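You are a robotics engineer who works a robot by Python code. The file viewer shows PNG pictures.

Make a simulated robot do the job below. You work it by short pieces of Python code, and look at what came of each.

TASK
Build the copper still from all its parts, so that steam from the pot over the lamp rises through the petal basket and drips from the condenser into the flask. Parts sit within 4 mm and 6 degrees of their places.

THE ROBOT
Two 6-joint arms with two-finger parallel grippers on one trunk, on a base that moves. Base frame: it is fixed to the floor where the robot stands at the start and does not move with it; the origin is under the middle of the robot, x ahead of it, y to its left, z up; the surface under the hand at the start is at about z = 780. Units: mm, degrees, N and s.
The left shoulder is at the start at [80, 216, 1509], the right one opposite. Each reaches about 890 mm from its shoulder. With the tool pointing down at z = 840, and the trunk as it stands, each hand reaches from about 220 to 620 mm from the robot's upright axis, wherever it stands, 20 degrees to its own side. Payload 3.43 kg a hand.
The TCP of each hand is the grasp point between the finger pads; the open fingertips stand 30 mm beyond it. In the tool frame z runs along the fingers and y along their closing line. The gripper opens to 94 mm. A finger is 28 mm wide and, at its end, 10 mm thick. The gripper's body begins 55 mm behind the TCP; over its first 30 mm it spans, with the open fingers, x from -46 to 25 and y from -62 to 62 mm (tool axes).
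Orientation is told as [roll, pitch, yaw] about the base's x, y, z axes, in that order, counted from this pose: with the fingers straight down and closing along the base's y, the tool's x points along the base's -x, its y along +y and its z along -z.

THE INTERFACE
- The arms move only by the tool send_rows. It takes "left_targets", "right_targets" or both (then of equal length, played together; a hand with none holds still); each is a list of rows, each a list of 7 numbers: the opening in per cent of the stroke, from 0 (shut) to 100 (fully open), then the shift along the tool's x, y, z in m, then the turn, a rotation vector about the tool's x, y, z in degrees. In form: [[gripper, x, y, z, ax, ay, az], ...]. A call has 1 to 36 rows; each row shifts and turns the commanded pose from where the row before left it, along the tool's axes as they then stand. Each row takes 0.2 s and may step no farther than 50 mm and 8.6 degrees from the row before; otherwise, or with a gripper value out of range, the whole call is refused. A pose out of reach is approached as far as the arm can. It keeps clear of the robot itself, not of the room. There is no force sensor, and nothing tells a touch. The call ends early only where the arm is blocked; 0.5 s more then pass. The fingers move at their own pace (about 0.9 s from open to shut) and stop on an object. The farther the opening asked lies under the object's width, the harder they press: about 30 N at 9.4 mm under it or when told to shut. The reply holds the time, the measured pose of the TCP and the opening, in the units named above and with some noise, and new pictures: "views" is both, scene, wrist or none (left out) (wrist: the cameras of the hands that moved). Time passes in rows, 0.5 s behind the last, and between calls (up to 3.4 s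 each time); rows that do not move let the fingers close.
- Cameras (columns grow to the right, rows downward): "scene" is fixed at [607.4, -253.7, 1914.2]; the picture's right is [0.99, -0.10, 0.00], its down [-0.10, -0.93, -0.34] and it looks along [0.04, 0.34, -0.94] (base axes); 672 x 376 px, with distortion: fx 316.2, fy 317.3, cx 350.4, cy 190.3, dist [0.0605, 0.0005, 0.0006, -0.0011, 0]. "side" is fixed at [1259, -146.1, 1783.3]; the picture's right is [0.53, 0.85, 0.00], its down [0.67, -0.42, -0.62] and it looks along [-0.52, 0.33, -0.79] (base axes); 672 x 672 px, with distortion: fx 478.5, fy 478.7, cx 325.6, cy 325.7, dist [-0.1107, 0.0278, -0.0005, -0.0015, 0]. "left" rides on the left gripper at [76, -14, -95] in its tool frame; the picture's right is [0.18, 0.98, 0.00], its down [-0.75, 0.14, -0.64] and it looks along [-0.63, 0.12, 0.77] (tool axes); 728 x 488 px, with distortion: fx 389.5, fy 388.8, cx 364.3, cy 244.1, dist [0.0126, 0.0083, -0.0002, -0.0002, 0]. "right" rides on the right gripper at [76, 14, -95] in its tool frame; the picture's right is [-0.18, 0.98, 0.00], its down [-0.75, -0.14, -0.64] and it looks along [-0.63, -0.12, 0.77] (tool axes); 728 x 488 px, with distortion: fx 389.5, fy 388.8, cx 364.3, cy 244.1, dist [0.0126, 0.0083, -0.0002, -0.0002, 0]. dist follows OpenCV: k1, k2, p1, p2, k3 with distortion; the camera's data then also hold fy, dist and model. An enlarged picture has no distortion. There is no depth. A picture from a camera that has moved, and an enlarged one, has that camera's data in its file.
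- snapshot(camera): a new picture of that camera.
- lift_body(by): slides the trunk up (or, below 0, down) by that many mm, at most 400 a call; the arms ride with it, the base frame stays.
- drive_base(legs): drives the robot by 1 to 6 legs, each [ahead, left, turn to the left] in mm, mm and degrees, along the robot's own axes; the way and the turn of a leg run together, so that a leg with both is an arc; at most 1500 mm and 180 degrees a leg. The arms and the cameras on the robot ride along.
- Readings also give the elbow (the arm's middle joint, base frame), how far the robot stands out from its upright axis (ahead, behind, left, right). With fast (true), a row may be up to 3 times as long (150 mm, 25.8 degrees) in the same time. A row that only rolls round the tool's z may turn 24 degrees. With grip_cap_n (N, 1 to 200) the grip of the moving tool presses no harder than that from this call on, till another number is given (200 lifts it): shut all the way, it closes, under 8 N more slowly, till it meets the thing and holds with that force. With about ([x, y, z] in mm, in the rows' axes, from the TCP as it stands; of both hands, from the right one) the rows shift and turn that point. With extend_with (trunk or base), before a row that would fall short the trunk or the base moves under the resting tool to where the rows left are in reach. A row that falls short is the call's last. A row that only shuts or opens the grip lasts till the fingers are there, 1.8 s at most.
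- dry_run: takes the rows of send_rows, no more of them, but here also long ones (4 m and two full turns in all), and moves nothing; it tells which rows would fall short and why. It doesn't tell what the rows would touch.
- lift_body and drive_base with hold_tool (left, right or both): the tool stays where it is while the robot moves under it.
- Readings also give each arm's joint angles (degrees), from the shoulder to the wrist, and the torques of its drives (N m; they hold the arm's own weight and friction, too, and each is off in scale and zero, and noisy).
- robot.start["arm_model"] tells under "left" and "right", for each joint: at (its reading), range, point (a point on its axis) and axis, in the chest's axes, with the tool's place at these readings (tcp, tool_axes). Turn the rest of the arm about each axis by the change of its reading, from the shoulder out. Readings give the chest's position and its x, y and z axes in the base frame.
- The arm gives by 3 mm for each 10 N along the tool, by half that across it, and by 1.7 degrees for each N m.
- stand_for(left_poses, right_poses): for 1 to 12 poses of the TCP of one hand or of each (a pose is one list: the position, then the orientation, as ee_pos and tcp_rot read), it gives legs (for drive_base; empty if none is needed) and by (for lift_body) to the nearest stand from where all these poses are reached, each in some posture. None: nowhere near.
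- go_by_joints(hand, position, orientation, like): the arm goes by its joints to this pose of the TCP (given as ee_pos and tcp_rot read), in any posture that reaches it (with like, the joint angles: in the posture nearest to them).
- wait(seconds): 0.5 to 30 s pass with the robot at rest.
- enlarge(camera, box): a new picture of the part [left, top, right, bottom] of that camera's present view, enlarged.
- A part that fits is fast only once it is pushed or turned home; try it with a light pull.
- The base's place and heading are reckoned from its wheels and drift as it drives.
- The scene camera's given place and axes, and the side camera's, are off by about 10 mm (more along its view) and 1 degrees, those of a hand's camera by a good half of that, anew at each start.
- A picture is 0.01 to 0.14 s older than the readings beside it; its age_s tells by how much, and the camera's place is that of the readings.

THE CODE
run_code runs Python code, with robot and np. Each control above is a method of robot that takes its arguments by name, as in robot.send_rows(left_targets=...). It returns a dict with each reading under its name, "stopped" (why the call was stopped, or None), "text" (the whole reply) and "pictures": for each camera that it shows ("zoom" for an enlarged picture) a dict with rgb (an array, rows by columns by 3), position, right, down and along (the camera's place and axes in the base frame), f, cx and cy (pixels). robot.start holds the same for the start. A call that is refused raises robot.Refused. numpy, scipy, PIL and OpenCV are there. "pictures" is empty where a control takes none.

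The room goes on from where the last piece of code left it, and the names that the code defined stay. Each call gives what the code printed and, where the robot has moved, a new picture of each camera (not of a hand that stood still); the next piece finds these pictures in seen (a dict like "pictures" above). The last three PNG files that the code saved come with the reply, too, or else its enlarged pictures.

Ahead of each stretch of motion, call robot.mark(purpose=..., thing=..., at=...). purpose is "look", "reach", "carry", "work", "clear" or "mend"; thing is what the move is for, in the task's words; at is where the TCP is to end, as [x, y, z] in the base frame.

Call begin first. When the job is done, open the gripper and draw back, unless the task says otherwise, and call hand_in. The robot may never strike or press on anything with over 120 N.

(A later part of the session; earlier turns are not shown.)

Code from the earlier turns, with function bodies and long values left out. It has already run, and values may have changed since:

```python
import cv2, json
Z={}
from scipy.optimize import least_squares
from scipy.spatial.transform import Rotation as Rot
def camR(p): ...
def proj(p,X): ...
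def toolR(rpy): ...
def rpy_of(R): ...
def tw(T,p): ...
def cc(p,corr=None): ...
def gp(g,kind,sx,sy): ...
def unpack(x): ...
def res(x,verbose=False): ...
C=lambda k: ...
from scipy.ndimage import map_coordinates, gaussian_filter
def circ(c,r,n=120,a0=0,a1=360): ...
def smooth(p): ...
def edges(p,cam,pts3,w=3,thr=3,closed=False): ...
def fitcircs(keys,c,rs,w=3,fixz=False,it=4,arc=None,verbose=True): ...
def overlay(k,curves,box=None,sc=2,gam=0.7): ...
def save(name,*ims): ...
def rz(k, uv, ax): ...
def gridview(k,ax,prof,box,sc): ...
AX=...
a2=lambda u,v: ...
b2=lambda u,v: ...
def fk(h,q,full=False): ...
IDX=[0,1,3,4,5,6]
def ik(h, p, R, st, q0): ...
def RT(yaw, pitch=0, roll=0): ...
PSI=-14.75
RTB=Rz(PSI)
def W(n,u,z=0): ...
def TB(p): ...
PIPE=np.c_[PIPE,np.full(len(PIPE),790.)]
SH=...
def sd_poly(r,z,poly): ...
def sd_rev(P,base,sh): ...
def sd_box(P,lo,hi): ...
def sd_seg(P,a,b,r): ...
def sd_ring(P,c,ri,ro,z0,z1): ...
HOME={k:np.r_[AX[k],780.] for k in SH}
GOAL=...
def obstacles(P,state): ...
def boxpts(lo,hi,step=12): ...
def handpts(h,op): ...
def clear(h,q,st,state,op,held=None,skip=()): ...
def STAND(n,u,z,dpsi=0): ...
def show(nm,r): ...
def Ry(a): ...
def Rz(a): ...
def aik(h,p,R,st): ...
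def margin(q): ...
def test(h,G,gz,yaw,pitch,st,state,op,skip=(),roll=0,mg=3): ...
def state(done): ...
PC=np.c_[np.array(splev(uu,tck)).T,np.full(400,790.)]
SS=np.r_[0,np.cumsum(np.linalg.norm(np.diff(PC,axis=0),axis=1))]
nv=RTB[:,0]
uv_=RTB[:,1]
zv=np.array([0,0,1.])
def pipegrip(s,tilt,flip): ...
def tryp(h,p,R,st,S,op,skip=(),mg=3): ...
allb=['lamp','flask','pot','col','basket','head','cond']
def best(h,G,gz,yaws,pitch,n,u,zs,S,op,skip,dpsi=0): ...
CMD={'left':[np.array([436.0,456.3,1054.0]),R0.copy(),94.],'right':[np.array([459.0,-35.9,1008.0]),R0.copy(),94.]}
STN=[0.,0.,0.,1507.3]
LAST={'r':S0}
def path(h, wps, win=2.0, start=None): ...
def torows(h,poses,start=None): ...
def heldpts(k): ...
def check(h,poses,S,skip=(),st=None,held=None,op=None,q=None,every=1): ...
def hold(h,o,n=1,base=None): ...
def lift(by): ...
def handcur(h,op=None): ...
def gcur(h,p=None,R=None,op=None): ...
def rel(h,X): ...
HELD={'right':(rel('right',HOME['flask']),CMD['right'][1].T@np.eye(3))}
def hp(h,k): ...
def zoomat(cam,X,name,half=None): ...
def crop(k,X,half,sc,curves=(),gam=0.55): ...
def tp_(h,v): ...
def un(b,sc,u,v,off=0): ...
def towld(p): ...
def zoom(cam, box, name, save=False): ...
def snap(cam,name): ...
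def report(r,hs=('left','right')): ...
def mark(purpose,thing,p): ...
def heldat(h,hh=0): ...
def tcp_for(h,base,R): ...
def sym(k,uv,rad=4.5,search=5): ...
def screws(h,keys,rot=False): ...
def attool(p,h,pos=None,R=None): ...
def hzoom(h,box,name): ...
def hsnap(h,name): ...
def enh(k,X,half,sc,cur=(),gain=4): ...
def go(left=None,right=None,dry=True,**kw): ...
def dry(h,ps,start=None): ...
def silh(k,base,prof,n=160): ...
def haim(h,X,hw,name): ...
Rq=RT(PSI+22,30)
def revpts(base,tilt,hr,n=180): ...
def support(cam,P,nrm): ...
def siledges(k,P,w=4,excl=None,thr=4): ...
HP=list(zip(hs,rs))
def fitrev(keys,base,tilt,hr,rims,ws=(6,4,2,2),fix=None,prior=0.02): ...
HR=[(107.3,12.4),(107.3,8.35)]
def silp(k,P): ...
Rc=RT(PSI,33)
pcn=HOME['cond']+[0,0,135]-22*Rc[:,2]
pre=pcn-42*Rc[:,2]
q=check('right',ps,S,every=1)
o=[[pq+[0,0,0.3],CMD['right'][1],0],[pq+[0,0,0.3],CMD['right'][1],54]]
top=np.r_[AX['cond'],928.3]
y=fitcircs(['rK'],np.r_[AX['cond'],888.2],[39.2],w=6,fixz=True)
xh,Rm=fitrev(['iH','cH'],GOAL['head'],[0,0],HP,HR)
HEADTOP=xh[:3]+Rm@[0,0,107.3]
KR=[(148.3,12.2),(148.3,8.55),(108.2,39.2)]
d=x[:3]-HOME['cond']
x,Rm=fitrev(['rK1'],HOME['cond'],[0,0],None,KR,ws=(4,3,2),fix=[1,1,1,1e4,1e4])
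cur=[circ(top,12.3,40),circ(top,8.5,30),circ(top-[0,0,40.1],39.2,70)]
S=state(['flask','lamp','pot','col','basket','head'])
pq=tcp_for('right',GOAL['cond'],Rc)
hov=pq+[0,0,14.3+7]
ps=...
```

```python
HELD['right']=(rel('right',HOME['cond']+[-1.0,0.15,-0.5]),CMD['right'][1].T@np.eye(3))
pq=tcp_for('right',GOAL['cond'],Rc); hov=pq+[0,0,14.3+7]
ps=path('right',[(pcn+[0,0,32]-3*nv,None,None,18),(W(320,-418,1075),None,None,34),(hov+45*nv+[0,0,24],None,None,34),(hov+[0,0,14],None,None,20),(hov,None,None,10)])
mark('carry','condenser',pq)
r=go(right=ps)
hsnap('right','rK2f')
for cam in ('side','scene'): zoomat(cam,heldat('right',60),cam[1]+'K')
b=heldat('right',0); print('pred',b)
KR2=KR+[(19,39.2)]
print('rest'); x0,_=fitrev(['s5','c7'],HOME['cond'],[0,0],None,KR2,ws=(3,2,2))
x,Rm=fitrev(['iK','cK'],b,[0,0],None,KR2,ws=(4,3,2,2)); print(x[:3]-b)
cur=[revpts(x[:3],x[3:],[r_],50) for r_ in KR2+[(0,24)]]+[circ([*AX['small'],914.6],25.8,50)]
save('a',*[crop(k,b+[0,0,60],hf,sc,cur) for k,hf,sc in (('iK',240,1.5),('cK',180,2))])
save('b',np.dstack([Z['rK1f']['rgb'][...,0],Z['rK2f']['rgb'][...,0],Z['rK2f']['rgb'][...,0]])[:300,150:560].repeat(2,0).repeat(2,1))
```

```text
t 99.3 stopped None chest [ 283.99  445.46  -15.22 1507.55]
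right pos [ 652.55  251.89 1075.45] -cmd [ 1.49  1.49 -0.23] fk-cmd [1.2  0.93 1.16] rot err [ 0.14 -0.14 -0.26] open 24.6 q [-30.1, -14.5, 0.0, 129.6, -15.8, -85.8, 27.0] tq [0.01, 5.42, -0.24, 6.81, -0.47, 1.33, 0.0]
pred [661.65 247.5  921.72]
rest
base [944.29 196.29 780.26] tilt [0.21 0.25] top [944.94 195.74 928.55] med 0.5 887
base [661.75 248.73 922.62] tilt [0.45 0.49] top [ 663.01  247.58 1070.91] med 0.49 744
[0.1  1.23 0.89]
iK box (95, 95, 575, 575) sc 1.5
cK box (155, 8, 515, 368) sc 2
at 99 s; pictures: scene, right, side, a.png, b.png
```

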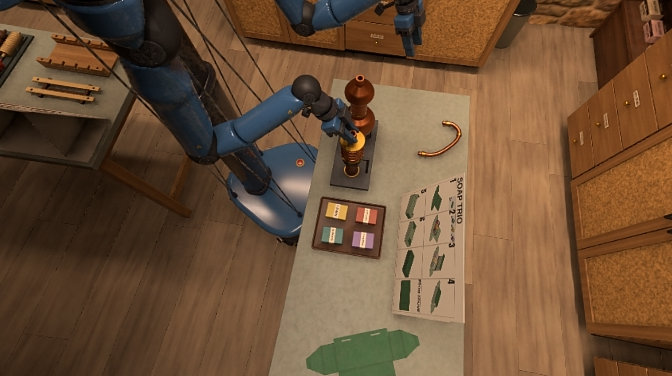

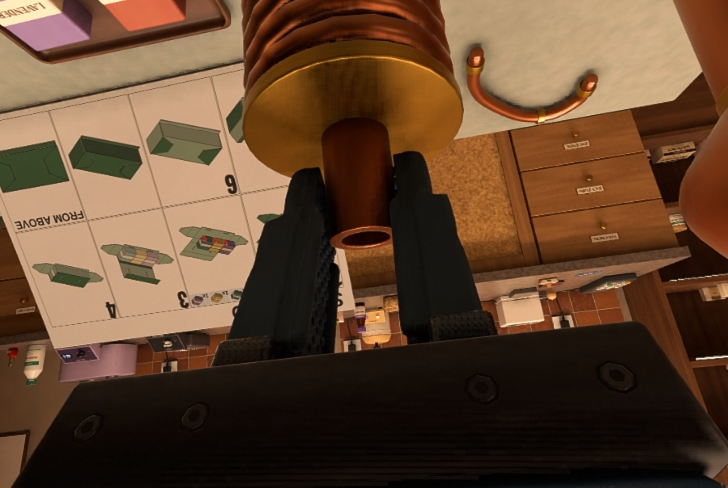

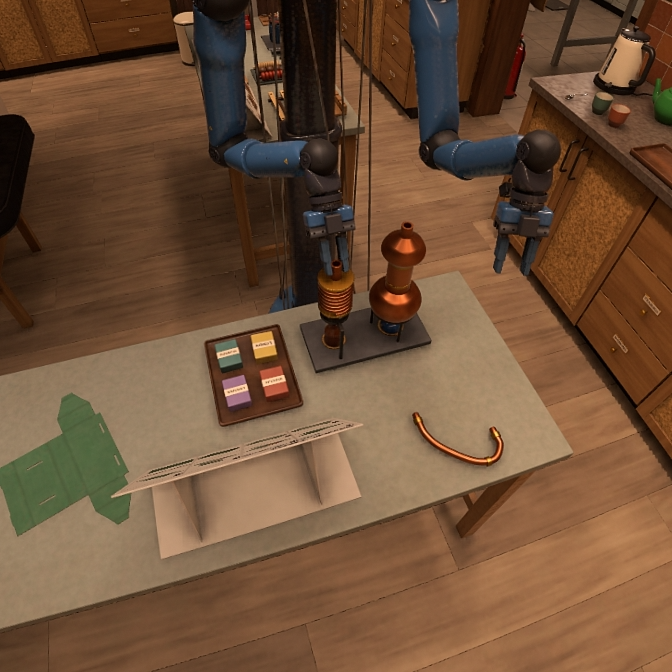

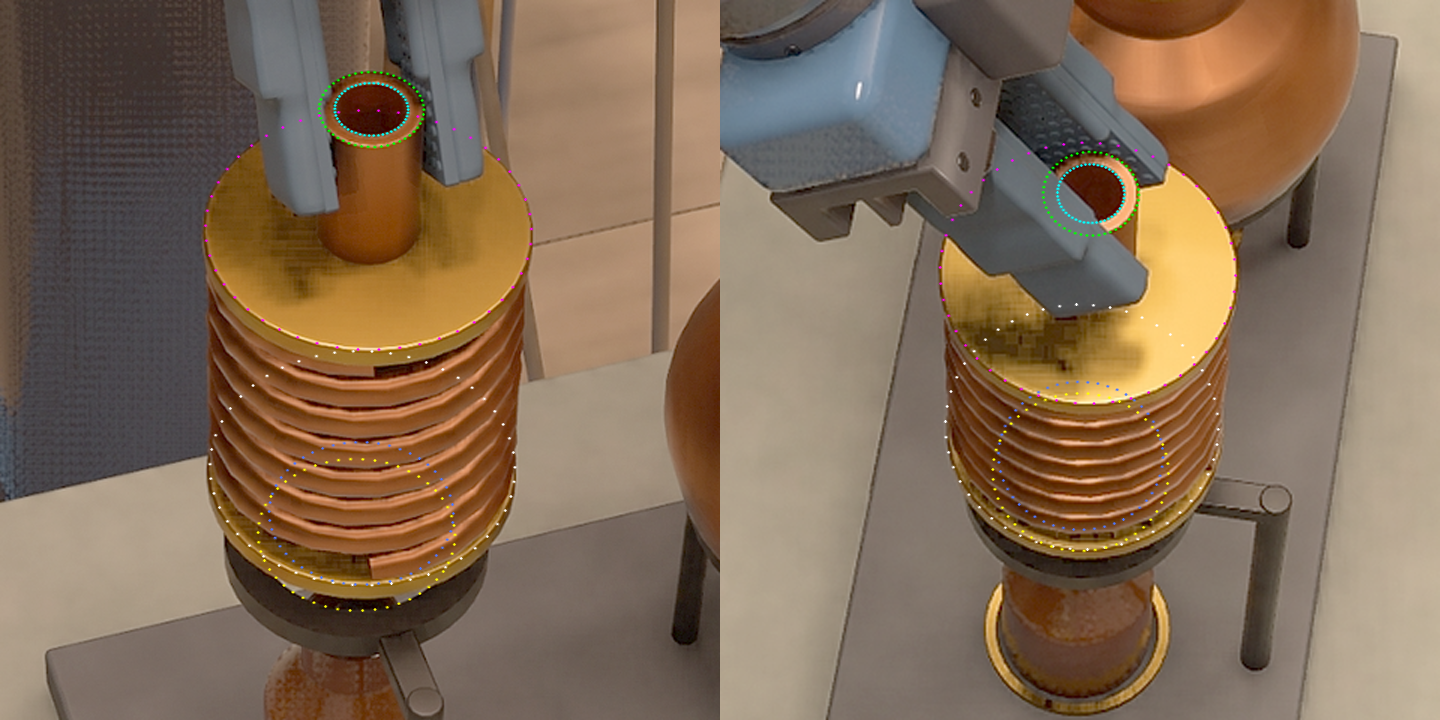

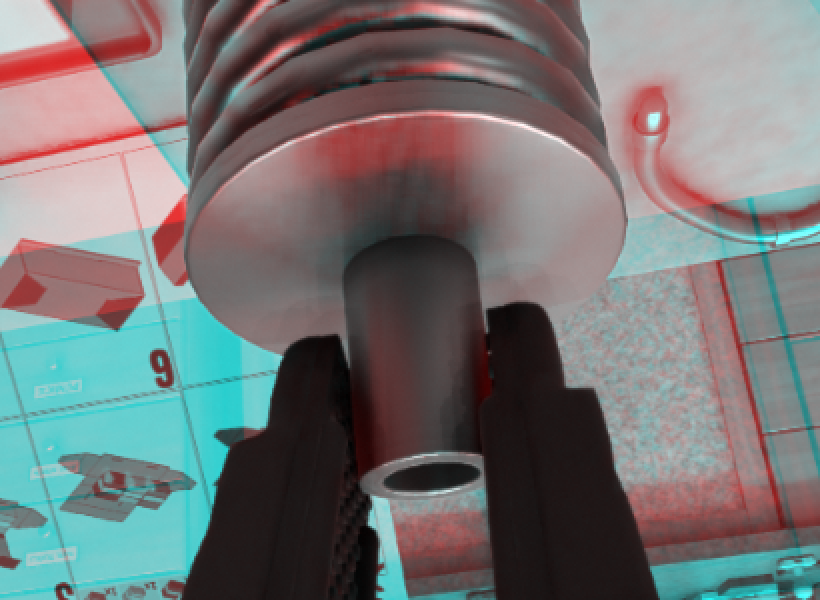

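```python
CMD['right'][0]=CMD['right'][0]+[0.5,0.9,0.7]
mark('carry','condenser',pq)
r=go(right=path('right',[(pq+[0,0,18],None,None,4),(pq+[0,0,10],None,None,4),(pq+[0,0,-1.5],None,None,4.5)],win=1))
for cam in ('side','scene'): zoomat(cam,heldat('right',60),cam[1]+'K')
b=heldat('right',0); print('pred',b)
x,Rm=fitrev(['iK','cK'],b+[0,0,1.5],[0,0],None,KR2,ws=(4,3,2,2)); print(x[:3]-b)
cur=[revpts(x[:3],x[3:],[r_],50) for r_ in KR2]
save('a',*[crop(k,b+[0,0,60],hf,sc,cur) for k,hf,sc in (('iK',240,1.5),('cK',180,2))])
```

```text
t 101.0 stopped None chest [ 283.99  444.86  -15.22 1507.25]
right pos [ 652.86  249.99 1054.65] -cmd [ 1.8  -0.41  1.77] fk-cmd [ 1.68 -0.24  1.64] rot err [ 0.14 -0.14 -0.26] open 24.6 q [-30.0, -15.6, 0.0, 126.3, -15.9, -81.5, 28.1] tq [0.04, 4.51, 0.23, 6.28, -0.53, 1.11, 0.01]
pred [661.65 247.5  898.92]
base [660.88 247.62 900.11] tilt [0.3  0.63] top [ 662.51  246.86 1048.4 ] med 0.5 766
[-0.77  0.12  1.19]
iK box (94, 99, 574, 579) sc 1.5
cK box (155, 9, 515, 369) sc 2
at 101 s; pictures: scene, right, side, a.png
```

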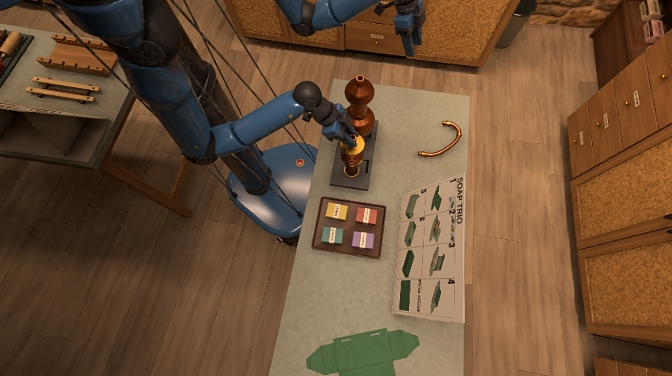

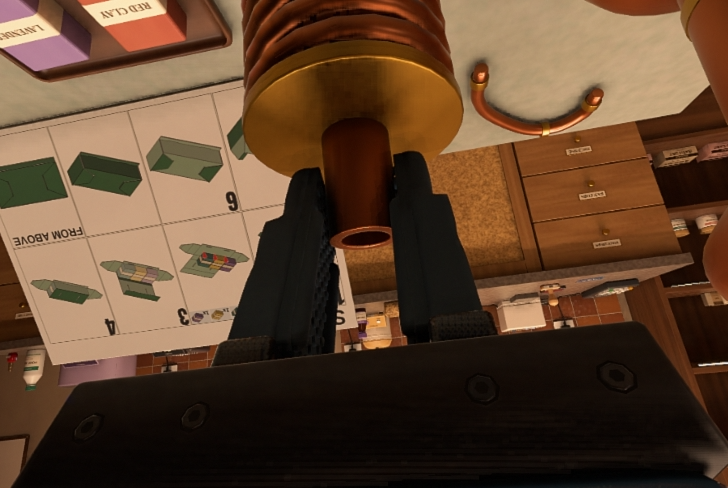

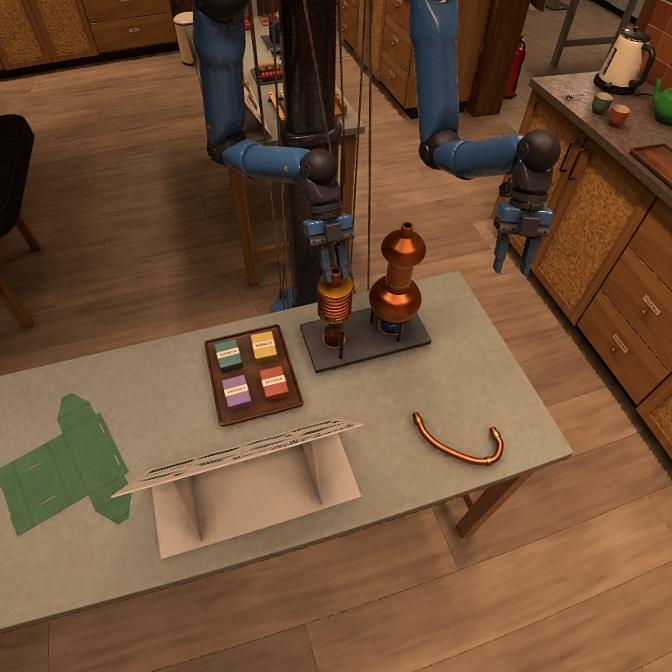

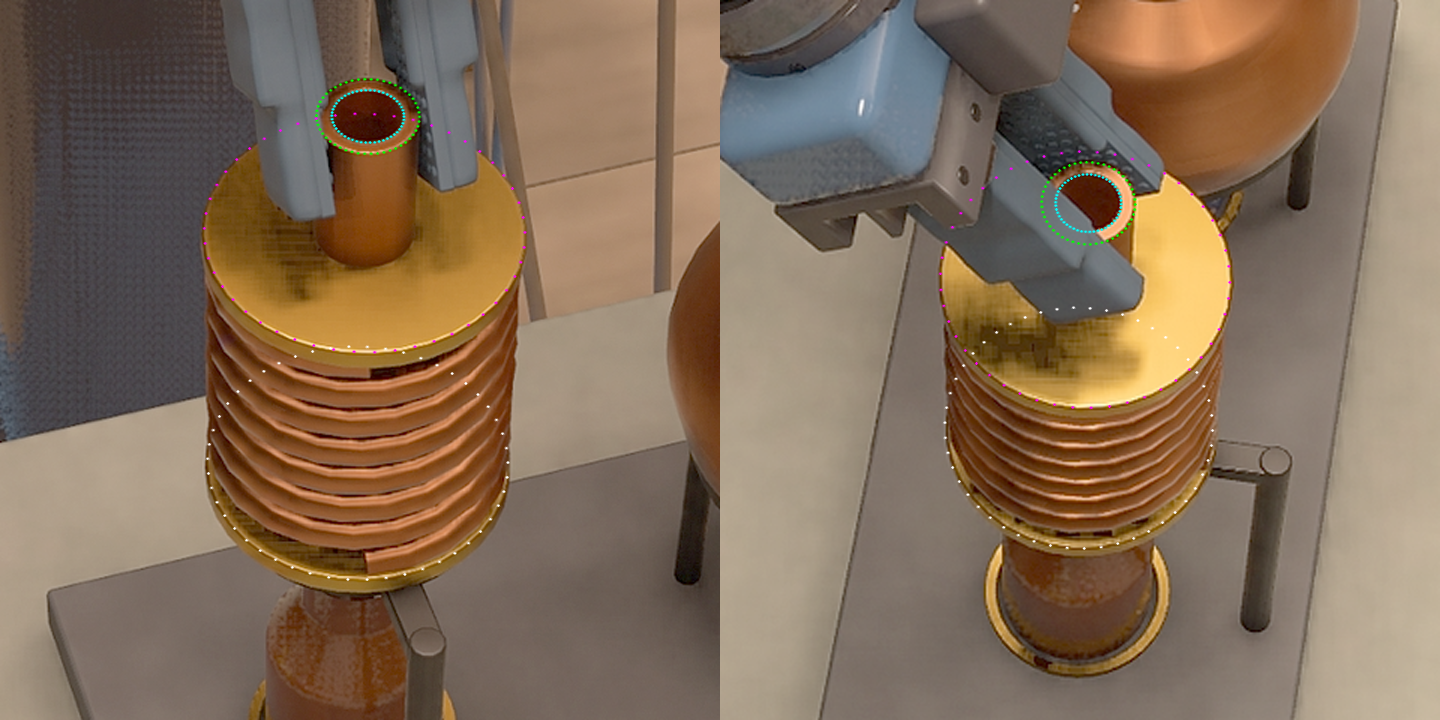

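```python
GOAL['cond']=np.r_[AX['small'],900.1]; S=state(allb)
parkR=W(175,-850,1200)
o=[[pq+[0,0,0],CMD['right'][1],0],[pq+[0,0,0],CMD['right'][1],56]]
ps=path('right',[(pq-30*Rc[:,2]+[0,0,22],None,58,22),(W(165,-520,1135),Rc,60,36),(parkR,RT(PSI-20,36),60,42)],start=o[-1])
q=check('right',ps,S,every=2)
print('after trunk down',clear('right',q,STN[:3]+[1165],S,60)[:3])
mark('clear','condenser',parkR)
r=go(right=o+ps)
for cam in ('side','scene'): zoomat(cam,np.r_[(AX['small']+AX['big'])/2,1080],cam[1]+'T')
xh,Rm=fitrev(['iT','cT'],GOAL['head'],[0,0],HP,HR); HEADTOP=xh[:3]+Rm@[0,0,107.3]
xk,Rm=fitrev(['iT','cT'],GOAL['cond'],[0,0],None,KR2,ws=(4,3,2,2)); CONDTOP=xk[:3]+Rm@[0,0,148.3]
a=fitcircs(['iT','cT'],HEADTOP,[12.4,8.35],w=2); b=fitcircs(['iT','cT'],CONDTOP,[12.2,8.55],w=2)
print('span',np.linalg.norm((a-b)[:2]),'dz',a[2]-b[2],'heading',np.degrees(np.arctan2(*(a-b)[[1,0]]))-90)
cur=[circ(a[:3],8.35,30),circ(b[:3],8.55,30)]
save('a',overlay('iT',cur,None,1.1),overlay('cT',cur,(150,0,520,378),1.9))
```

```text
0 [ 133. -431. 1060.] [-30, -16, 128, -16, -83, 28] mg19 dq1 [(15.8, 'fing', 'cond'), (60.6, 'fing', 'head')] 
2 [ 124. -434. 1093.] [-31, -16, 134, -16, -89, 26] mg13 dq3 [(22.4, 'fing', 'cond'), (65.9, 'fing', 'head')] 
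4 [ 143. -477. 1119.] [-19, -14, 137, -10, -92, 16] mg10 dq7 [(37.9, 'fing', 'cond'), (110.3, 'fing', 'head')] 
6 [ 164. -540. 1138.] [-4, -10, 138, -3, -95, 4] mg9 dq8 [(83.7, 'fing', 'cond'), (175.9, 'fing', 'head')] 
8 [ 168. -617. 1154.] [11, -8, 139, 3, -97, -5] mg8 dq8 [(155.7, 'fing', 'cond'), (236.4, 'fing', 'smallring')] 
10 [ 170. -695. 1169.] [25, -3, 137, 9, -100, -11] mg10 dq7 [(228.5, 'fing', 'cond'), (294.3, 'fing', 'smallring')] 
12 [ 173. -772. 1185.] [36, 5, 132, 13, -102, -15] mg13 dq5 [(265.8, 'upper', 'cond'), (309.6, 'fing', 'sheet')] 
14 [ 175. -840. 1198.] [44, 11, 125, 15, -103, -17] mg12 dq3 [(269.6, 'upper', 'cond'), (313.1, 'fing', 'sheet')] 
15 [ 175. -850. 1200.] [45, 12, 124, 15, -103, -18] mg12 dq1 [(271.5, 'upper', 'cond'), (313.6, 'fing', 'sheet')] 
after trunk down [(45.3, 'fing', 'table'), (65.1, 'fing', 'tray'), (135.5, 'fing', 'sheet')]
t 105.7 stopped None chest [ 284.49  444.66  -15.22 1507.25]
right pos [ 584.13 -165.26 1199.35] -cmd [ 1.16 -0.47 -0.65] fk-cmd [ 1.6  -1.05  0.2 ] rot err [ 0.02 -0.26 -0.15] open 59.5 q [44.8, 12.5, 0.0, 123.8, 15.0, -102.4, -17.4] tq [-0.83, 11.24, 0.3, 4.74, 0.13, 0.82, 0.01]
base [ 699.85  396.79 1028.98] tilt [0.21 0.24] top [ 700.3   396.4  1136.28] med 0.25 584
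base [661.54 247.13 899.79] tilt [0.   0.25] top [ 662.2   247.13 1048.08] med 0.48 687
[ 700.25  396.45 1136.2    12.42    8.35] n 328 med 0.25
[ 662.13  247.12 1047.99   11.99    8.61] n 481 med 0.26
span 154.11750683488032 dz 88.21075805894702 heading -14.3219357852538
at 106 s; pictures: scene, right, side, a.png
```

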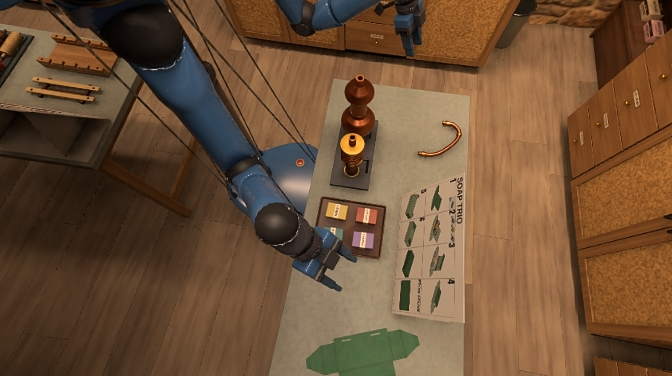

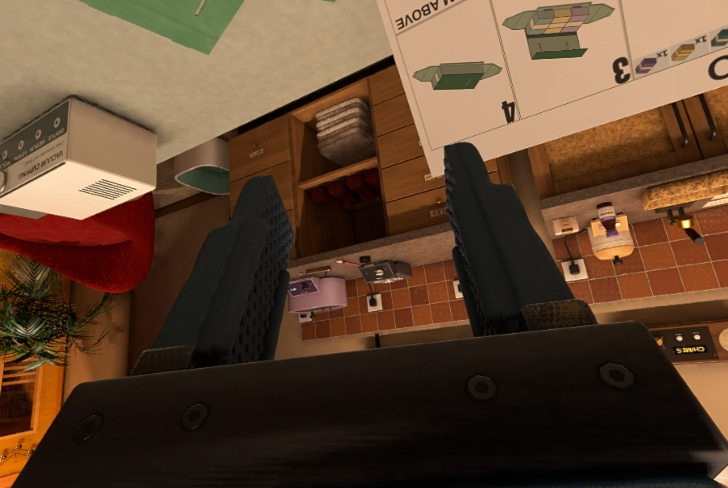

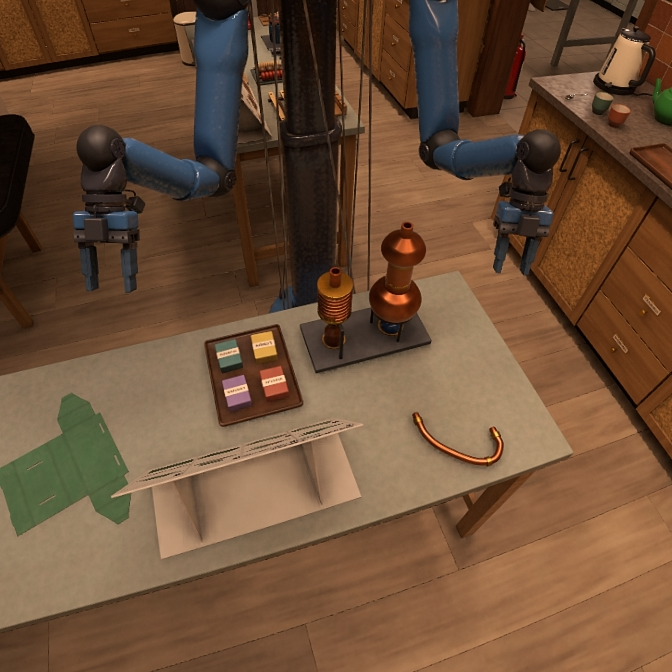

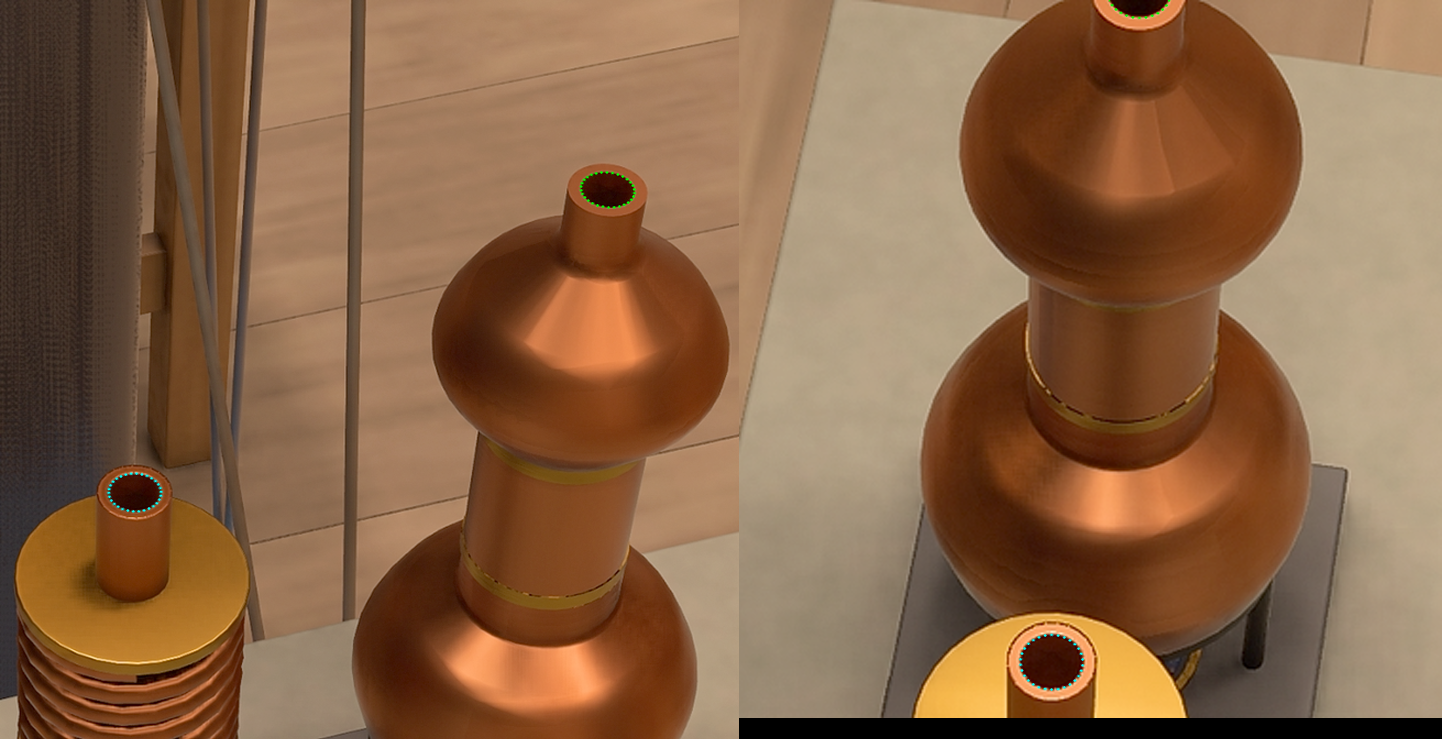

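```python
HEADTOP=np.array([700.25,396.45,1136.22]); CONDTOP=np.array([662.15,247.12,1048.03])
for cam in ('side','scene'): zoomat(cam,[1025,350,790],cam[1]+'Q')
# pipe frame: X = along the legs away from the tips (up when fitted), Y = from B to A, Z = X x Y
Rp0=RTB.copy(); tp0=PIPE[1]-5*nv
ctrl=((PC-tp0)@Rp0)[:,:2]; sN=np.linspace(24,SS[-1]-24,15)
K0=np.stack([np.interp(sN,SS,ctrl[:,0]),np.interp(sN,SS,ctrl[:,1])],1)
tg=np.gradient(K0,axis=0); tg/=np.linalg.norm(tg,axis=1)[:,None]; KN=np.stack([-tg[:,1],tg[:,0]],1)
from scipy.interpolate import CubicSpline
def pmodel(sh):
    Rc_,Lc,Rs,Ls,Rt,bx,by,sm,Lm=sh[:9]; off=sh[9:]
    K=K0+KN*off[:,None]; cs=CubicSpline(sN,K); t=np.linspace(sN[0]+3,sN[-1]-3,70)
    cl=np.c_[cs(t),np.zeros(70)]; tn=np.c_[cs(t,1),np.zeros(70)]; tn/=np.linalg.norm(tn,axis=1)[:,None]
    a=np.linspace(0,2*np.pi,72,endpoint=False)
    def ring(c,ax,r_): 
        v=np.cross([0,0,1.],ax); return np.array(c)+r_*(np.cos(a)[:,None]*v+np.sin(a)[:,None]*np.array([0,0,1.]))
    X=np.array([1.,0,0]); pcs=[]
    for o_ in (np.zeros(3),np.array([bx,by,0])):
        pcs.append(np.vstack([ring(o_,X,Rc_),ring(o_+Lc*X,X,Rc_)]))
        pcs.append(np.vstack([ring(o_,X,Rs),ring(o_-(Ls-1.5)*X,X,Rs),ring(o_-Ls*X,X,Rs-1.5)]))
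    m_=np.r_[cs(sm),0]; mt=np.r_[cs(sm,1),0]; mt/=np.linalg.norm(mt)
    pcs.append(np.vstack([ring(m_-Lm/2*mt,mt,Rc_),ring(m_+Lm/2*mt,mt,Rc_)]))
    return pcs,cl,tn,Rt
def psamples(k,sh,R,t):
    cam=C(k); pcs,cl,tn,Rt=pmodel(sh); cpos=R.T@(cam['position']-t)
    hulls=[cv2.convexHull(proj(cam,P@R.T+t).astype(np.float32),returnPoints=False).ravel() for P in pcs]
    uvs=[proj(cam,P@R.T+t) for P in pcs]; S_=[]
    cuv=proj(cam,cl@R.T+t); rpx=Rt*cam['f']/((cl@R.T+t-cam['position'])@camR(cam)[2])
    def inside(q,me):
        for j,(uv,hl) in enumerate(zip(uvs,hulls)):
            if j!=me and cv2.pointPolygonTest(uv[hl].astype(np.float32),(float(q[0]),float(q[1])),True)>-2: return True
        return me>=0 and (np.linalg.norm(cuv-q,axis=1)-rpx).min()<2
    for j,(uv,hl) in enumerate(zip(uvs,hulls)):
        cen=uv[hl].mean(0)
        for a_,b_ in zip(hl,np.roll(hl,-1)):
            d=uv[b_]-uv[a_]; L=np.linalg.norm(d)
            if L<0.2: continue
            nr=np.array([d[1],-d[0]])/L; nr*=np.sign(nr@(uv[a_]-cen))
            for f_ in (np.arange(max(1,int(L/2)))+.5)/max(1,int(L/2)):
                if not inside(uv[a_]+f_*d,j): S_.append((j,a_,b_,f_,nr))
    for i in range(len(cl)):
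        v=np.cross(tn[i],cl[i]-cpos); v/=np.linalg.norm(v)
        for sg in (1,-1):
            q=proj(cam,(cl[i]+sg*Rt*v)@R.T+t)[0]; d=proj(cam,(cl[i]+sg*Rt*v+tn[i])@R.T+t)[0]-q; nr=np.array([d[1],-d[0]])/np.linalg.norm(d)
            if not inside(q,-1): S_.append((-1,i,sg*v,0,nr))
    return S_
def ppoints(S_,sh):
    pcs,cl,tn,Rt=pmodel(sh)
    return np.array([cl[a_]+Rt*b_ if j<0 else pcs[j][a_]*(1-f_)+pcs[j][b_]*f_ for j,a_,b_,f_,nr in S_])
def findedge(k,uv,nrm,w,thr=5):
    s=np.arange(-w-1,w+1.01,0.25); im=smooth(Z[k]); xy=uv[:,None]+s[None,:,None]*nrm[:,None]
    v=np.stack([map_coordinates(im[...,i],[xy[...,1],xy[...,0]],order=1,mode='nearest') for i in range(3)],-1)
    gr=np.linalg.norm(v[:,4:]-v[:,:-4],axis=2); ss=s[2:-2]; j=gr.argmax(1); H,Wd=im.shape[:2]
    ok=(gr.max(1)>thr)&(j>0)&(j<len(ss)-1)&(uv[:,0]>w+2)&(uv[:,0]<Wd-w-3)&(uv[:,1]>w+2)&(uv[:,1]<H-w-3)
    return uv+ss[j][:,None]*nrm,ok
def pfit(keys,sh,R,t,ws=(4,3,2,2),shape=False,prior=None):
    for w in ws:
        D=[]
        for k in keys:
            S_=psamples(k,sh,R,t); P=ppoints(S_,sh); nr=np.array([s_[4] for s_ in S_]); e,ok=findedge(k,proj(C(k),P@R.T+t),nr,w)
            D.append((C(k),[s_ for s_,o_ in zip(S_,ok) if o_],P[ok],e[ok],nr[ok]))
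        def f(x):
            R2=Rot.from_rotvec(x[3:6],degrees=True).as_matrix()@R; s2=sh+x[6:] if shape else sh
            r_=[((proj(cam,(ppoints(S_,s2) if shape else P)@R2.T+t+x[:3])-e)*nr).sum(1) for cam,S_,P,e,nr in D]
            return np.r_[np.concatenate(r_),x[:6]*(0.02 if prior is None else np.array(prior)),x[6:]*0.3]
        s=least_squares(f,np.zeros(6+(len(sh) if shape else 0)),loss='cauchy',f_scale=0.6)
        R=Rot.from_rotvec(s.x[3:6],degrees=True).as_matrix()@R; t=t+s.x[:3]
        if shape: sh=sh+s.x[6:]
    print('n',len(s.fun),'med',np.median(np.abs(s.fun)).round(2))
    return sh,R,t
def pcur(k,sh,R,t): return [ppoints(psamples(k,sh,R,t),sh)@R.T+t]
sh0=np.r_[10,10,7.4,14,7.5,-88,-154.4,81,8,np.zeros(15)]
sh,RP0,TP0=pfit(['s7','c9','iQ','cQ'],sh0,Rp0,tp0,shape=True,prior=[.02,.02,.02,.02,.02,20])
print(sh,TP0,Rot.from_matrix(RP0@RTB.T).as_rotvec(degrees=True))
save('a',overlay('iQ',pcur('iQ',sh,RP0,TP0),(40,150,640,520),2.2))
save('b',overlay('cQ',pcur('cQ',sh,RP0,TP0),(170,50,510,330),3.5))
```

```text
n 1356 med 0.25
[  10.22   11.44    7.68   14.22    7.84  -87.4  -154.66   81.56    0.8    -2.11    0.86   -0.1     1.57    0.56    0.44    0.42    0.26    0.57    0.63    0.54    0.32
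    0.73    0.6    -1.38] [1069.98  422.46  790.47] [0.9  0.71 0.01]
at 106 s; pictures: a.png, b.png
```

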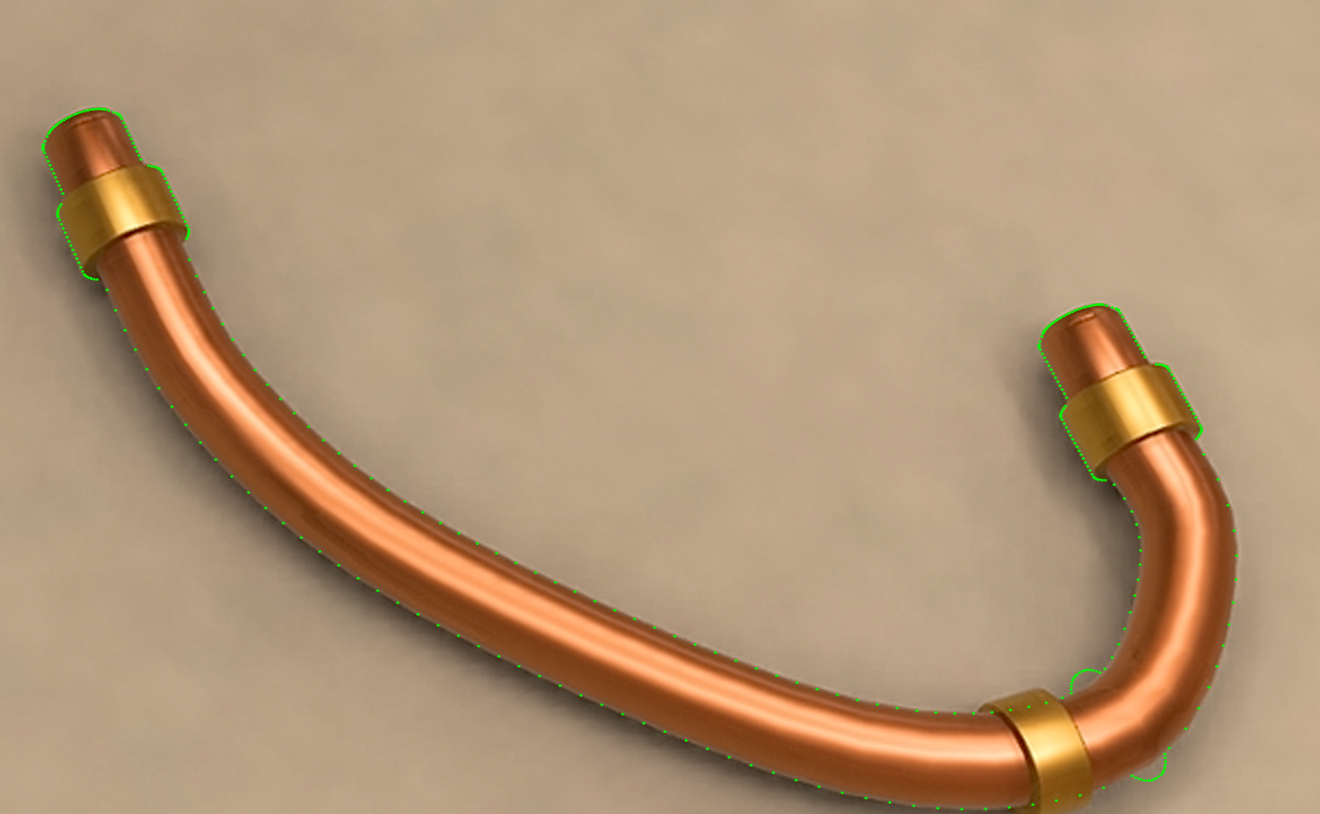

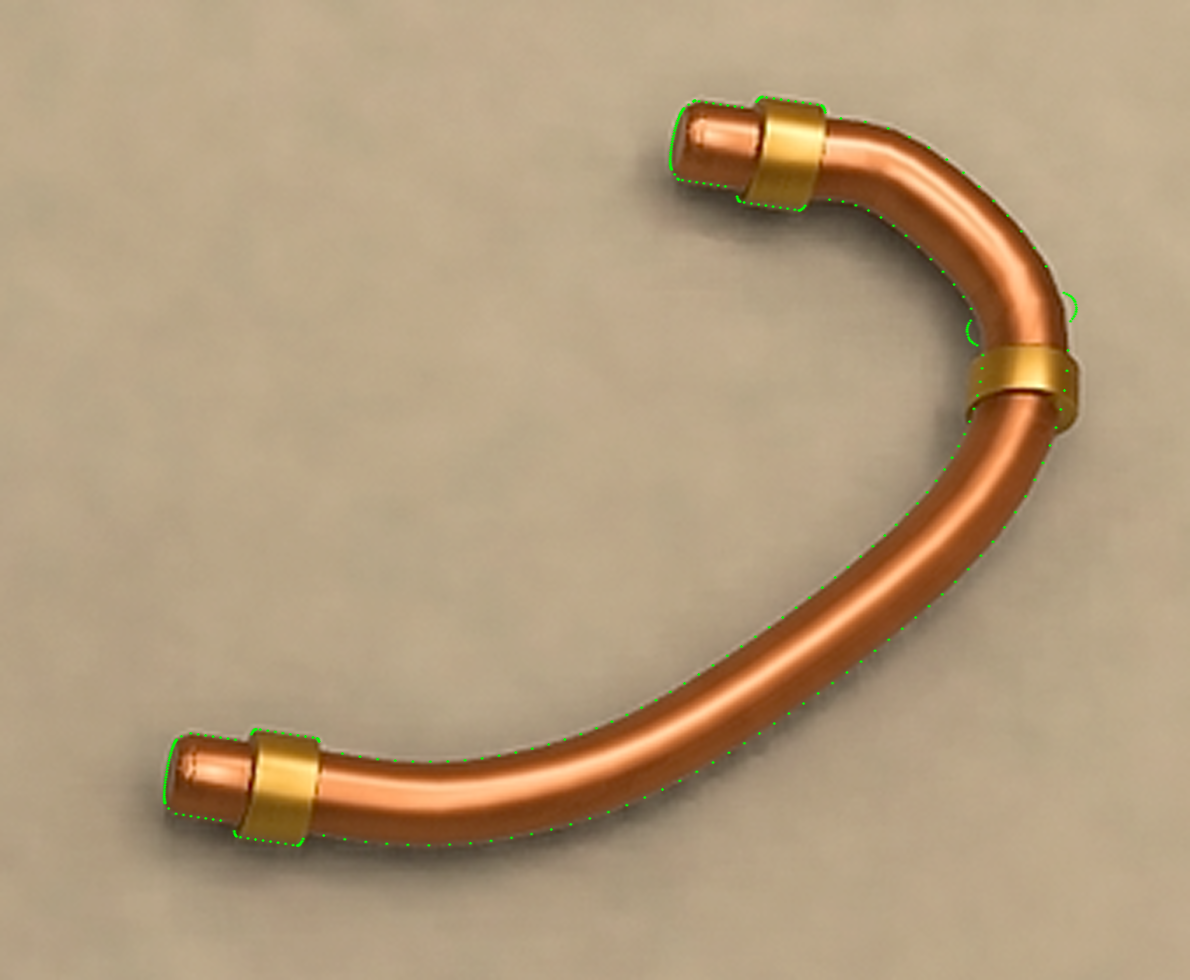

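```python
sh[7]=96; sh[8]=8
sh,RP0,TP0=pfit(['s7','c9','iQ','cQ'],sh,RP0,TP0,shape=True,prior=[.02,.02,.02,.02,.02,20]); print(sh[:9],TP0)
pcs,cl,tn,Rt=pmodel(sh); csP=CubicSpline(sN,K0+KN*sh[9:,None])
print([(s_,round(float(np.degrees(np.arctan2(*csP(s_,1)[::-1]))))) for s_ in range(28,96,4)])
PH=np.vstack([p_[::9] for p_ in pcs]+[cl+7.8*np.cross(tn,[0,0,1.])*sg for sg in (1,-1)]+[cl+[0,0,7.8*sg] for sg in (1,-1)])
# goal pose of the pipe
ab=HEADTOP-CONDTOP; yv=np.r_[ab[:2],0]/np.linalg.norm(ab[:2]); Rg=np.stack([zv,yv,np.cross(zv,yv)],1)
bloc=np.array([sh[5],sh[6],0]); ang=np.arctan2(-ab[2],-np.linalg.norm(ab[:2]))-np.arctan2(bloc[0],bloc[1])
Rg=Rg@Rz(-np.degrees(ang)); tg_=(HEADTOP+CONDTOP)/2-Rg@bloc/2; print('goal A',tg_-HEADTOP,'B',tg_+Rg@bloc-CONDTOP,np.degrees(ang))
def pgrip(s_,tilt,low=1.5):
    G=TP0+RP0@np.r_[(csP(s_-9)+csP(s_)*2+csP(s_+9))/4,0]; t=RP0@np.r_[csP(s_+11)-csP(s_-11),0]; yaw=np.degrees(np.arctan2(t[1],t[0]))
    R=RT(yaw,tilt); th=np.radians(tilt); gz=30-(G[2]-780-low-14*np.sin(th))/np.cos(th)
    return G-R[:,2]*gz+1.0*Rz(yaw)[:,0],R,yaw,gz
S=state(allb); S.pop('pipe')
for s_,tilt in ((52,18),(56,20),(58,22),(58,25),(60,20)):
    p,R,yaw,gz=pgrip(s_,tilt); p1=tg_+Rg@RP0.T@(p-TP0); R1=Rg@RP0.T@R
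    print(s_,tilt,round(yaw-PSI),round(gz,1),[(z,c_[0],q[IDX].round().astype(int).tolist()) for z in (1170,1140,1110) for c_,q in tryp('left',p,R,STN[:3]+[z],S,36,['table'])[:1]])
    print('    final',[(c_[:2],q[IDX].round().astype(int).tolist()) for c_,q in tryp('left',p1,R1,STN,S,30)[:1]])
```

```text
n 1513 med 0.25
[  10.21   11.44    7.68   14.23    7.83  -87.4  -154.66   97.72    8.78] [1069.99  422.47  790.47]
[(28, 11), (32, 1), (36, -9), (40, -18), (44, -26), (48, -32), (52, -38), (56, -41), (60, -44), (64, -46), (68, -50), (72, -56), (76, -63), (80, -72), (84, -80), (88, -86), (92, -92)]
goal A [0.01 0.03 0.02] B [-0.01 -0.03 -0.02] 0.30956307203575534
52 18 -36 25.7 [(1170, (52.0, 'upper', 'head'), [0, 66, 21, 11, -73, -38]), (1140, (60.3, 'upper', 'head'), [0, 65, 31, 11, -81, -36]), (1110, (57.8, 'upper', 'pot'), [0, 65, 35, 10, -86, -35])]
    final [([(10.1, 'fing', 'head'), (56.0, 'cam', 'col')], [-46, -30, 115, -120, -40, 79])]
56 20 -40 26.2 [(1140, (62.7, 'upper', 'head'), [1, 65, 30, 13, -79, -41]), (1110, (61.1, 'upper', 'pot'), [1, 65, 35, 13, -84, -40])]
    final [([(11.6, 'fing', 'head'), (57.5, 'cam', 'col')], [-44, -30, 116, -125, -37, 79])]
58 22 -42 26.7 [(1170, (58.4, 'upper', 'head'), [1, 65, 23, 16, -72, -46]), (1140, (67.7, 'upper', 'head'), [1, 64, 32, 15, -79, -44]), (1110, (60.8, 'upper', 'pot'), [1, 64, 37, 15, -84, -42])]
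    final [([(12.1, 'fing', 'head'), (57.0, 'cam', 'col')], [-42, -31, 115, -130, -34, 83])]
58 25 -42 27.3 [(1170, (67.7, 'upper', 'head'), [2, 60, 32, 18, -75, -46]), (1140, (67.7, 'upper', 'pot'), [2, 60, 38, 17, -80, -44]), (1110, (57.3, 'upper', 'pot'), [2, 61, 42, 17, -84, -43])]
    final [([(11.2, 'fing', 'head'), (52.9, 'cam', 'col')], [-39, -30, 114, -141, -33, 93])]
60 20 -44 26.3 [(1110, (66.9, 'upper', 'head'), [1, 68, 28, 14, -82, -45])]
    final [([(14.0, 'fing', 'head'), (62.1, 'cam', 'col')], [-44, -31, 117, -123, -35, 74])]
at 106 s; pictures: none, as the robot has not moved
```

```python
pg,Rgp,yaw,gz=pgrip(58,22); pre=pg-36*Rgp[:,2]+[0,0,4]; DZ=357
ps_reach=path('left',[(pre+[0,0,DZ],Rgp,36,38)])
q=check('left',ps_reach,S,every=3)
for dz in (100,200,280,357): print(dz,clear('left',q,STN[:3]+[STN[3]-dz],S,36)[:2],clear('right',np.array(LAST['r']['right_joint angles']),STN[:3]+[STN[3]-dz],S,60)[:2])
fp=handpts('left',36)['fing']@Rgp.T+pg; print('finger-pipe',np.linalg.norm(fp[:,None]-(PH@RP0.T+TP0)[None],axis=2).min(),'lowest',fp[:,2].min())
PR=(Rgp.T@(TP0-pg),Rgp.T@RP0)   # pipe in the tool frame
def tool_for(t,R): Rt_=R@PR[1].T; return t-Rt_@PR[0],Rt_
def pway(n,u,z,phi):
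    R=Rot.from_rotvec(-np.radians(phi)*uv_).as_matrix()@RP0; return W(n,u,z),R@PR[1].T
def carry(start):
    p1,R1=tool_for(tg_+[0,0,14.2+6],Rg)
    return path('left',[(*pway(420,-200,1215,14),None,34),(*pway(285,-255,1262,42),None,34),(*pway(165,-283,1262,74),None,30),(p1+[0,0,28],R1,None,22),(p1,R1,None,10)],start=start)
s0=[pg+[0,0,DZ],Rgp,0]; q0=aik('left',pg+[0,0,DZ],Rgp,STN)[0]
check('left',carry(s0),S,held=PH@PR[1].T+PR[0],op=17,q=q0)
```

```text
0 [ 299. -112. 1138.] [6, 17, 110, 11, -106, -23] mg9 dq1 [(147.5, 'fing', 'head'), (177.4, 'fing', 'col')] 
3 [ 389. -129. 1167.] [4, 32, 90, 13, -103, -29] mg12 dq8 [(151.9, 'upper', 'head'), (192.4, 'upper', 'col')] 
6 [ 487. -147. 1198.] [3, 51, 60, 14, -94, -38] mg21 dq12 [(178.4, 'upper', 'head'), (243.2, 'upper', 'basket')] 
8 [ 520. -153. 1209.] [2, 60, 43, 15, -87, -42] mg28 dq5 [(216.6, 'upper', 'head'), (285.8, 'upper', 'basket')] 
100 [(142.2, 'upper', 'head'), (201.4, 'upper', 'basket')] [(237.7, 'upper', 'cond'), (247.4, 'upper', 'table')]
200 [(88.1, 'upper', 'head'), (125.7, 'upper', 'col')] [(157.4, 'upper', 'table'), (168.2, 'fing', 'tray')]
280 [(62.3, 'upper', 'head'), (87.1, 'upper', 'col')] [(94.9, 'upper', 'table'), (101.2, 'fing', 'tray')]
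357 [(38.8, 'fing', 'table'), (74.2, 'upper', 'pot')] [(30.7, 'fing', 'table'), (55.1, 'cam', 'tray')]
finger-pipe 6.462017219207142 lowest 781.5
0 [ 522. -165. 1175.] [1, 59, 40, 15, -81, -43] mg34 dq10 [(206.3, 'upper', 'head'), (275.6, 'upper', 'basket')] (208.9, 'head')
1 [ 500. -173. 1183.] [0, 51, 57, 15, -87, -41] mg28 dq17 [(169.3, 'upper', 'head'), (235.3, 'upper', 'basket')] (191.5, 'head')
2 [ 470. -183. 1195.] [-1, 43, 73, 14, -92, -39] mg23 dq16 [(143.7, 'upper', 'head'), (204.7, 'upper', 'basket')] (169.6, 'head')
3 [ 439. -193. 1207.] [-2, 37, 86, 14, -94, -37] mg21 dq13 [(132.7, 'upper', 'head'), (187.0, 'upper', 'col')] (150.4, 'head')
4 [ 409. -205. 1219.] [-3, 31, 98, 13, -95, -36] mg20 dq11 [(132.3, 'upper', 'head'), (176.2, 'upper', 'col')] (134.5, 'head')
5 [ 379. -217. 1229.] [-5, 25, 108, 11, -93, -35] mg22 dq10 [(132.2, 'fore', 'head'), (174.9, 'upper', 'col')] (122.5, 'head')
6 [ 349. -229. 1240.] [-8, 19, 117, 9, -89, -34] mg26 dq9 [(135.8, 'fore', 'head'), (183.5, 'upper', 'col')] (114.9, 'head')
7 [ 319. -241. 1250.] [-11, 13, 125, 6, -85, -34] mg22 dq8 [(128.9, 'cam', 'head'), (193.6, 'cam', 'basket')] (111.6, 'head')
8 [ 289. -252. 1258.] [-14, 7, 131, 2, -79, -33] mg16 dq6 [(110.7, 'cam', 'head'), (179.2, 'cam', 'basket')] (110.5, 'head')
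9 [ 261. -261. 1262.] [-18, -1, 136, -2, -69, -32] mg11 dq9 [(93.8, 'cam', 'head'), (164.2, 'cam', 'basket')] (100.2, 'cond')
10 [ 232. -267. 1262.] [-22, -9, 139, -8, -57, -29] mg8 dq12 [(79.1, 'cam', 'head'), (149.5, 'cam', 'basket')] (88.4, 'cond')
11 [ 204. -274. 1262.] [-27, -16, 140, -18, -45, -23] mg7 dq12 [(69.7, 'cam', 'head'), (138.2, 'cam', 'basket')] (80.2, 'cond')
12 [ 177. -280. 1260.] [-32, -22, 139, -34, -34, -10] mg8 dq16 [(65.3, 'cam', 'head'), (129.3, 'cam', 'basket')] (74.2, 'cond')
13 [ 156. -282. 1252.] [-36, -27, 136, -58, -26, 12] mg11 dq24 [(62.6, 'cam', 'head'), (117.9, 'cam', 'basket')] (64.4, 'head')
14 [ 140. -282. 1237.] [-39, -30, 131, -89, -24, 41] mg16 dq31 [(58.0, 'body', 'head'), (102.1, 'cam', 'col')] (49.9, 'head')
15 [ 127. -282. 1222.] [-41, -31, 126, -112, -27, 63] mg21 dq23 [(48.8, 'cam', 'head'), (89.4, 'cam', 'col')] (37.0, 'head')
16 [ 121. -282. 1210.] [-42, -31, 123, -121, -30, 72] mg24 dq9 [(42.0, 'cam', 'head'), (80.6, 'cam', 'col')] (26.0, 'cond')
17 [ 121. -282. 1200.] [-42, -31, 121, -124, -31, 75] mg26 dq3 [(38.3, 'cam', 'head'), (73.8, 'cam', 'col')] (15.9, 'cond')
18 [ 121. -282. 1193.] [-42, -31, 120, -126, -32, 77] mg27 dq2 [(31.8, 'fing', 'head'), (68.9, 'cam', 'col')] (8.5, 'cond')
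19 [ 121. -282. 1190.] [-42, -31, 119, -126, -32, 78] mg28 dq1 [(29.3, 'fing', 'head'), (67.2, 'cam', 'col')] (5.8, 'cond')
at 106 s; pictures: none, as the robot has not moved
```

```python
mark('reach','swan neck pipe',pg)
r=go(left=ps_reach); r=lift(-DZ)
hsnap('left','lQf'); haim('left',TP0+RP0@[35,-20,0],230,'lQ')
zoomat('side',tp_('left',[0,0,10]),'iQ1')
_,R_,t_=pfit(['lQ','lQf'],sh,RP0,TP0,ws=(12,8,5,3,2),prior=[.02,.02,.02,30,30,30]); print('seen-true',t_-TP0,Rot.from_matrix(R_@RP0.T).as_rotvec(degrees=True))
save('a',crop('iQ1',tp_('left',[0,0,0]),290,1.25,[gcur('left')]+pcur('iQ1',sh,RP0,TP0)),overlay('lQ',pcur('lQ',sh,RP0,TP0)+pcur('lQ',sh,R_,t_),None,1))
```

```text
t 108.1 stopped None chest [ 284.29  444.66  -15.22 1507.25]
left pos [1094.61  421.99 1208.05] -cmd [ 0.47  1.09 -0.89] fk-cmd [ 1.21 -0.26 -0.12] rot err [-0.08 -0.05 -0.01] open 36.2 q [2.2, 60.9, 0.0, 42.1, 15.0, -86.9, -42.5] tq [-0.83, 29.65, 0.92, 9.88, 0.32, 0.4, 0.03]
t 113.1 stopped None chest [ 283.59  444.46  -15.22 1153.35]
left pos [1096.32  420.9   851.85] -cmd [ 2.18  0.   -0.09] fk-cmd [ 1.08 -0.55  0.74] rot err [-0.08 -0.05 -0.01] open 36.2 q [2.2, 61.0, 0.0, 41.5, 15.0, -86.4, -42.6] tq [-0.5, 29.61, 0.79, 9.16, 0.38, 0.42, -0.01]
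right pos [ 583.33 -164.66  842.75] -cmd [ 0.36  0.12 -0.25] fk-cmd [-0.38 -0.83  0.73] rot err [ 0.02 -0.26 -0.15] open 59.5 q [44.9, 12.1, 0.0, 123.8, 15.0, -102.0, -17.5] tq [0.36, 11.01, 0.04, 4.82, 0.35, 0.77, 0.01]
n 424 med 0.26
seen-true [0.55 0.52 1.29] [ 0.36  0.21 -0.26]
iQ1 box (48, 20, 628, 600) sc 1.25
at 113 s; pictures: scene, right, left, side, a.png
```

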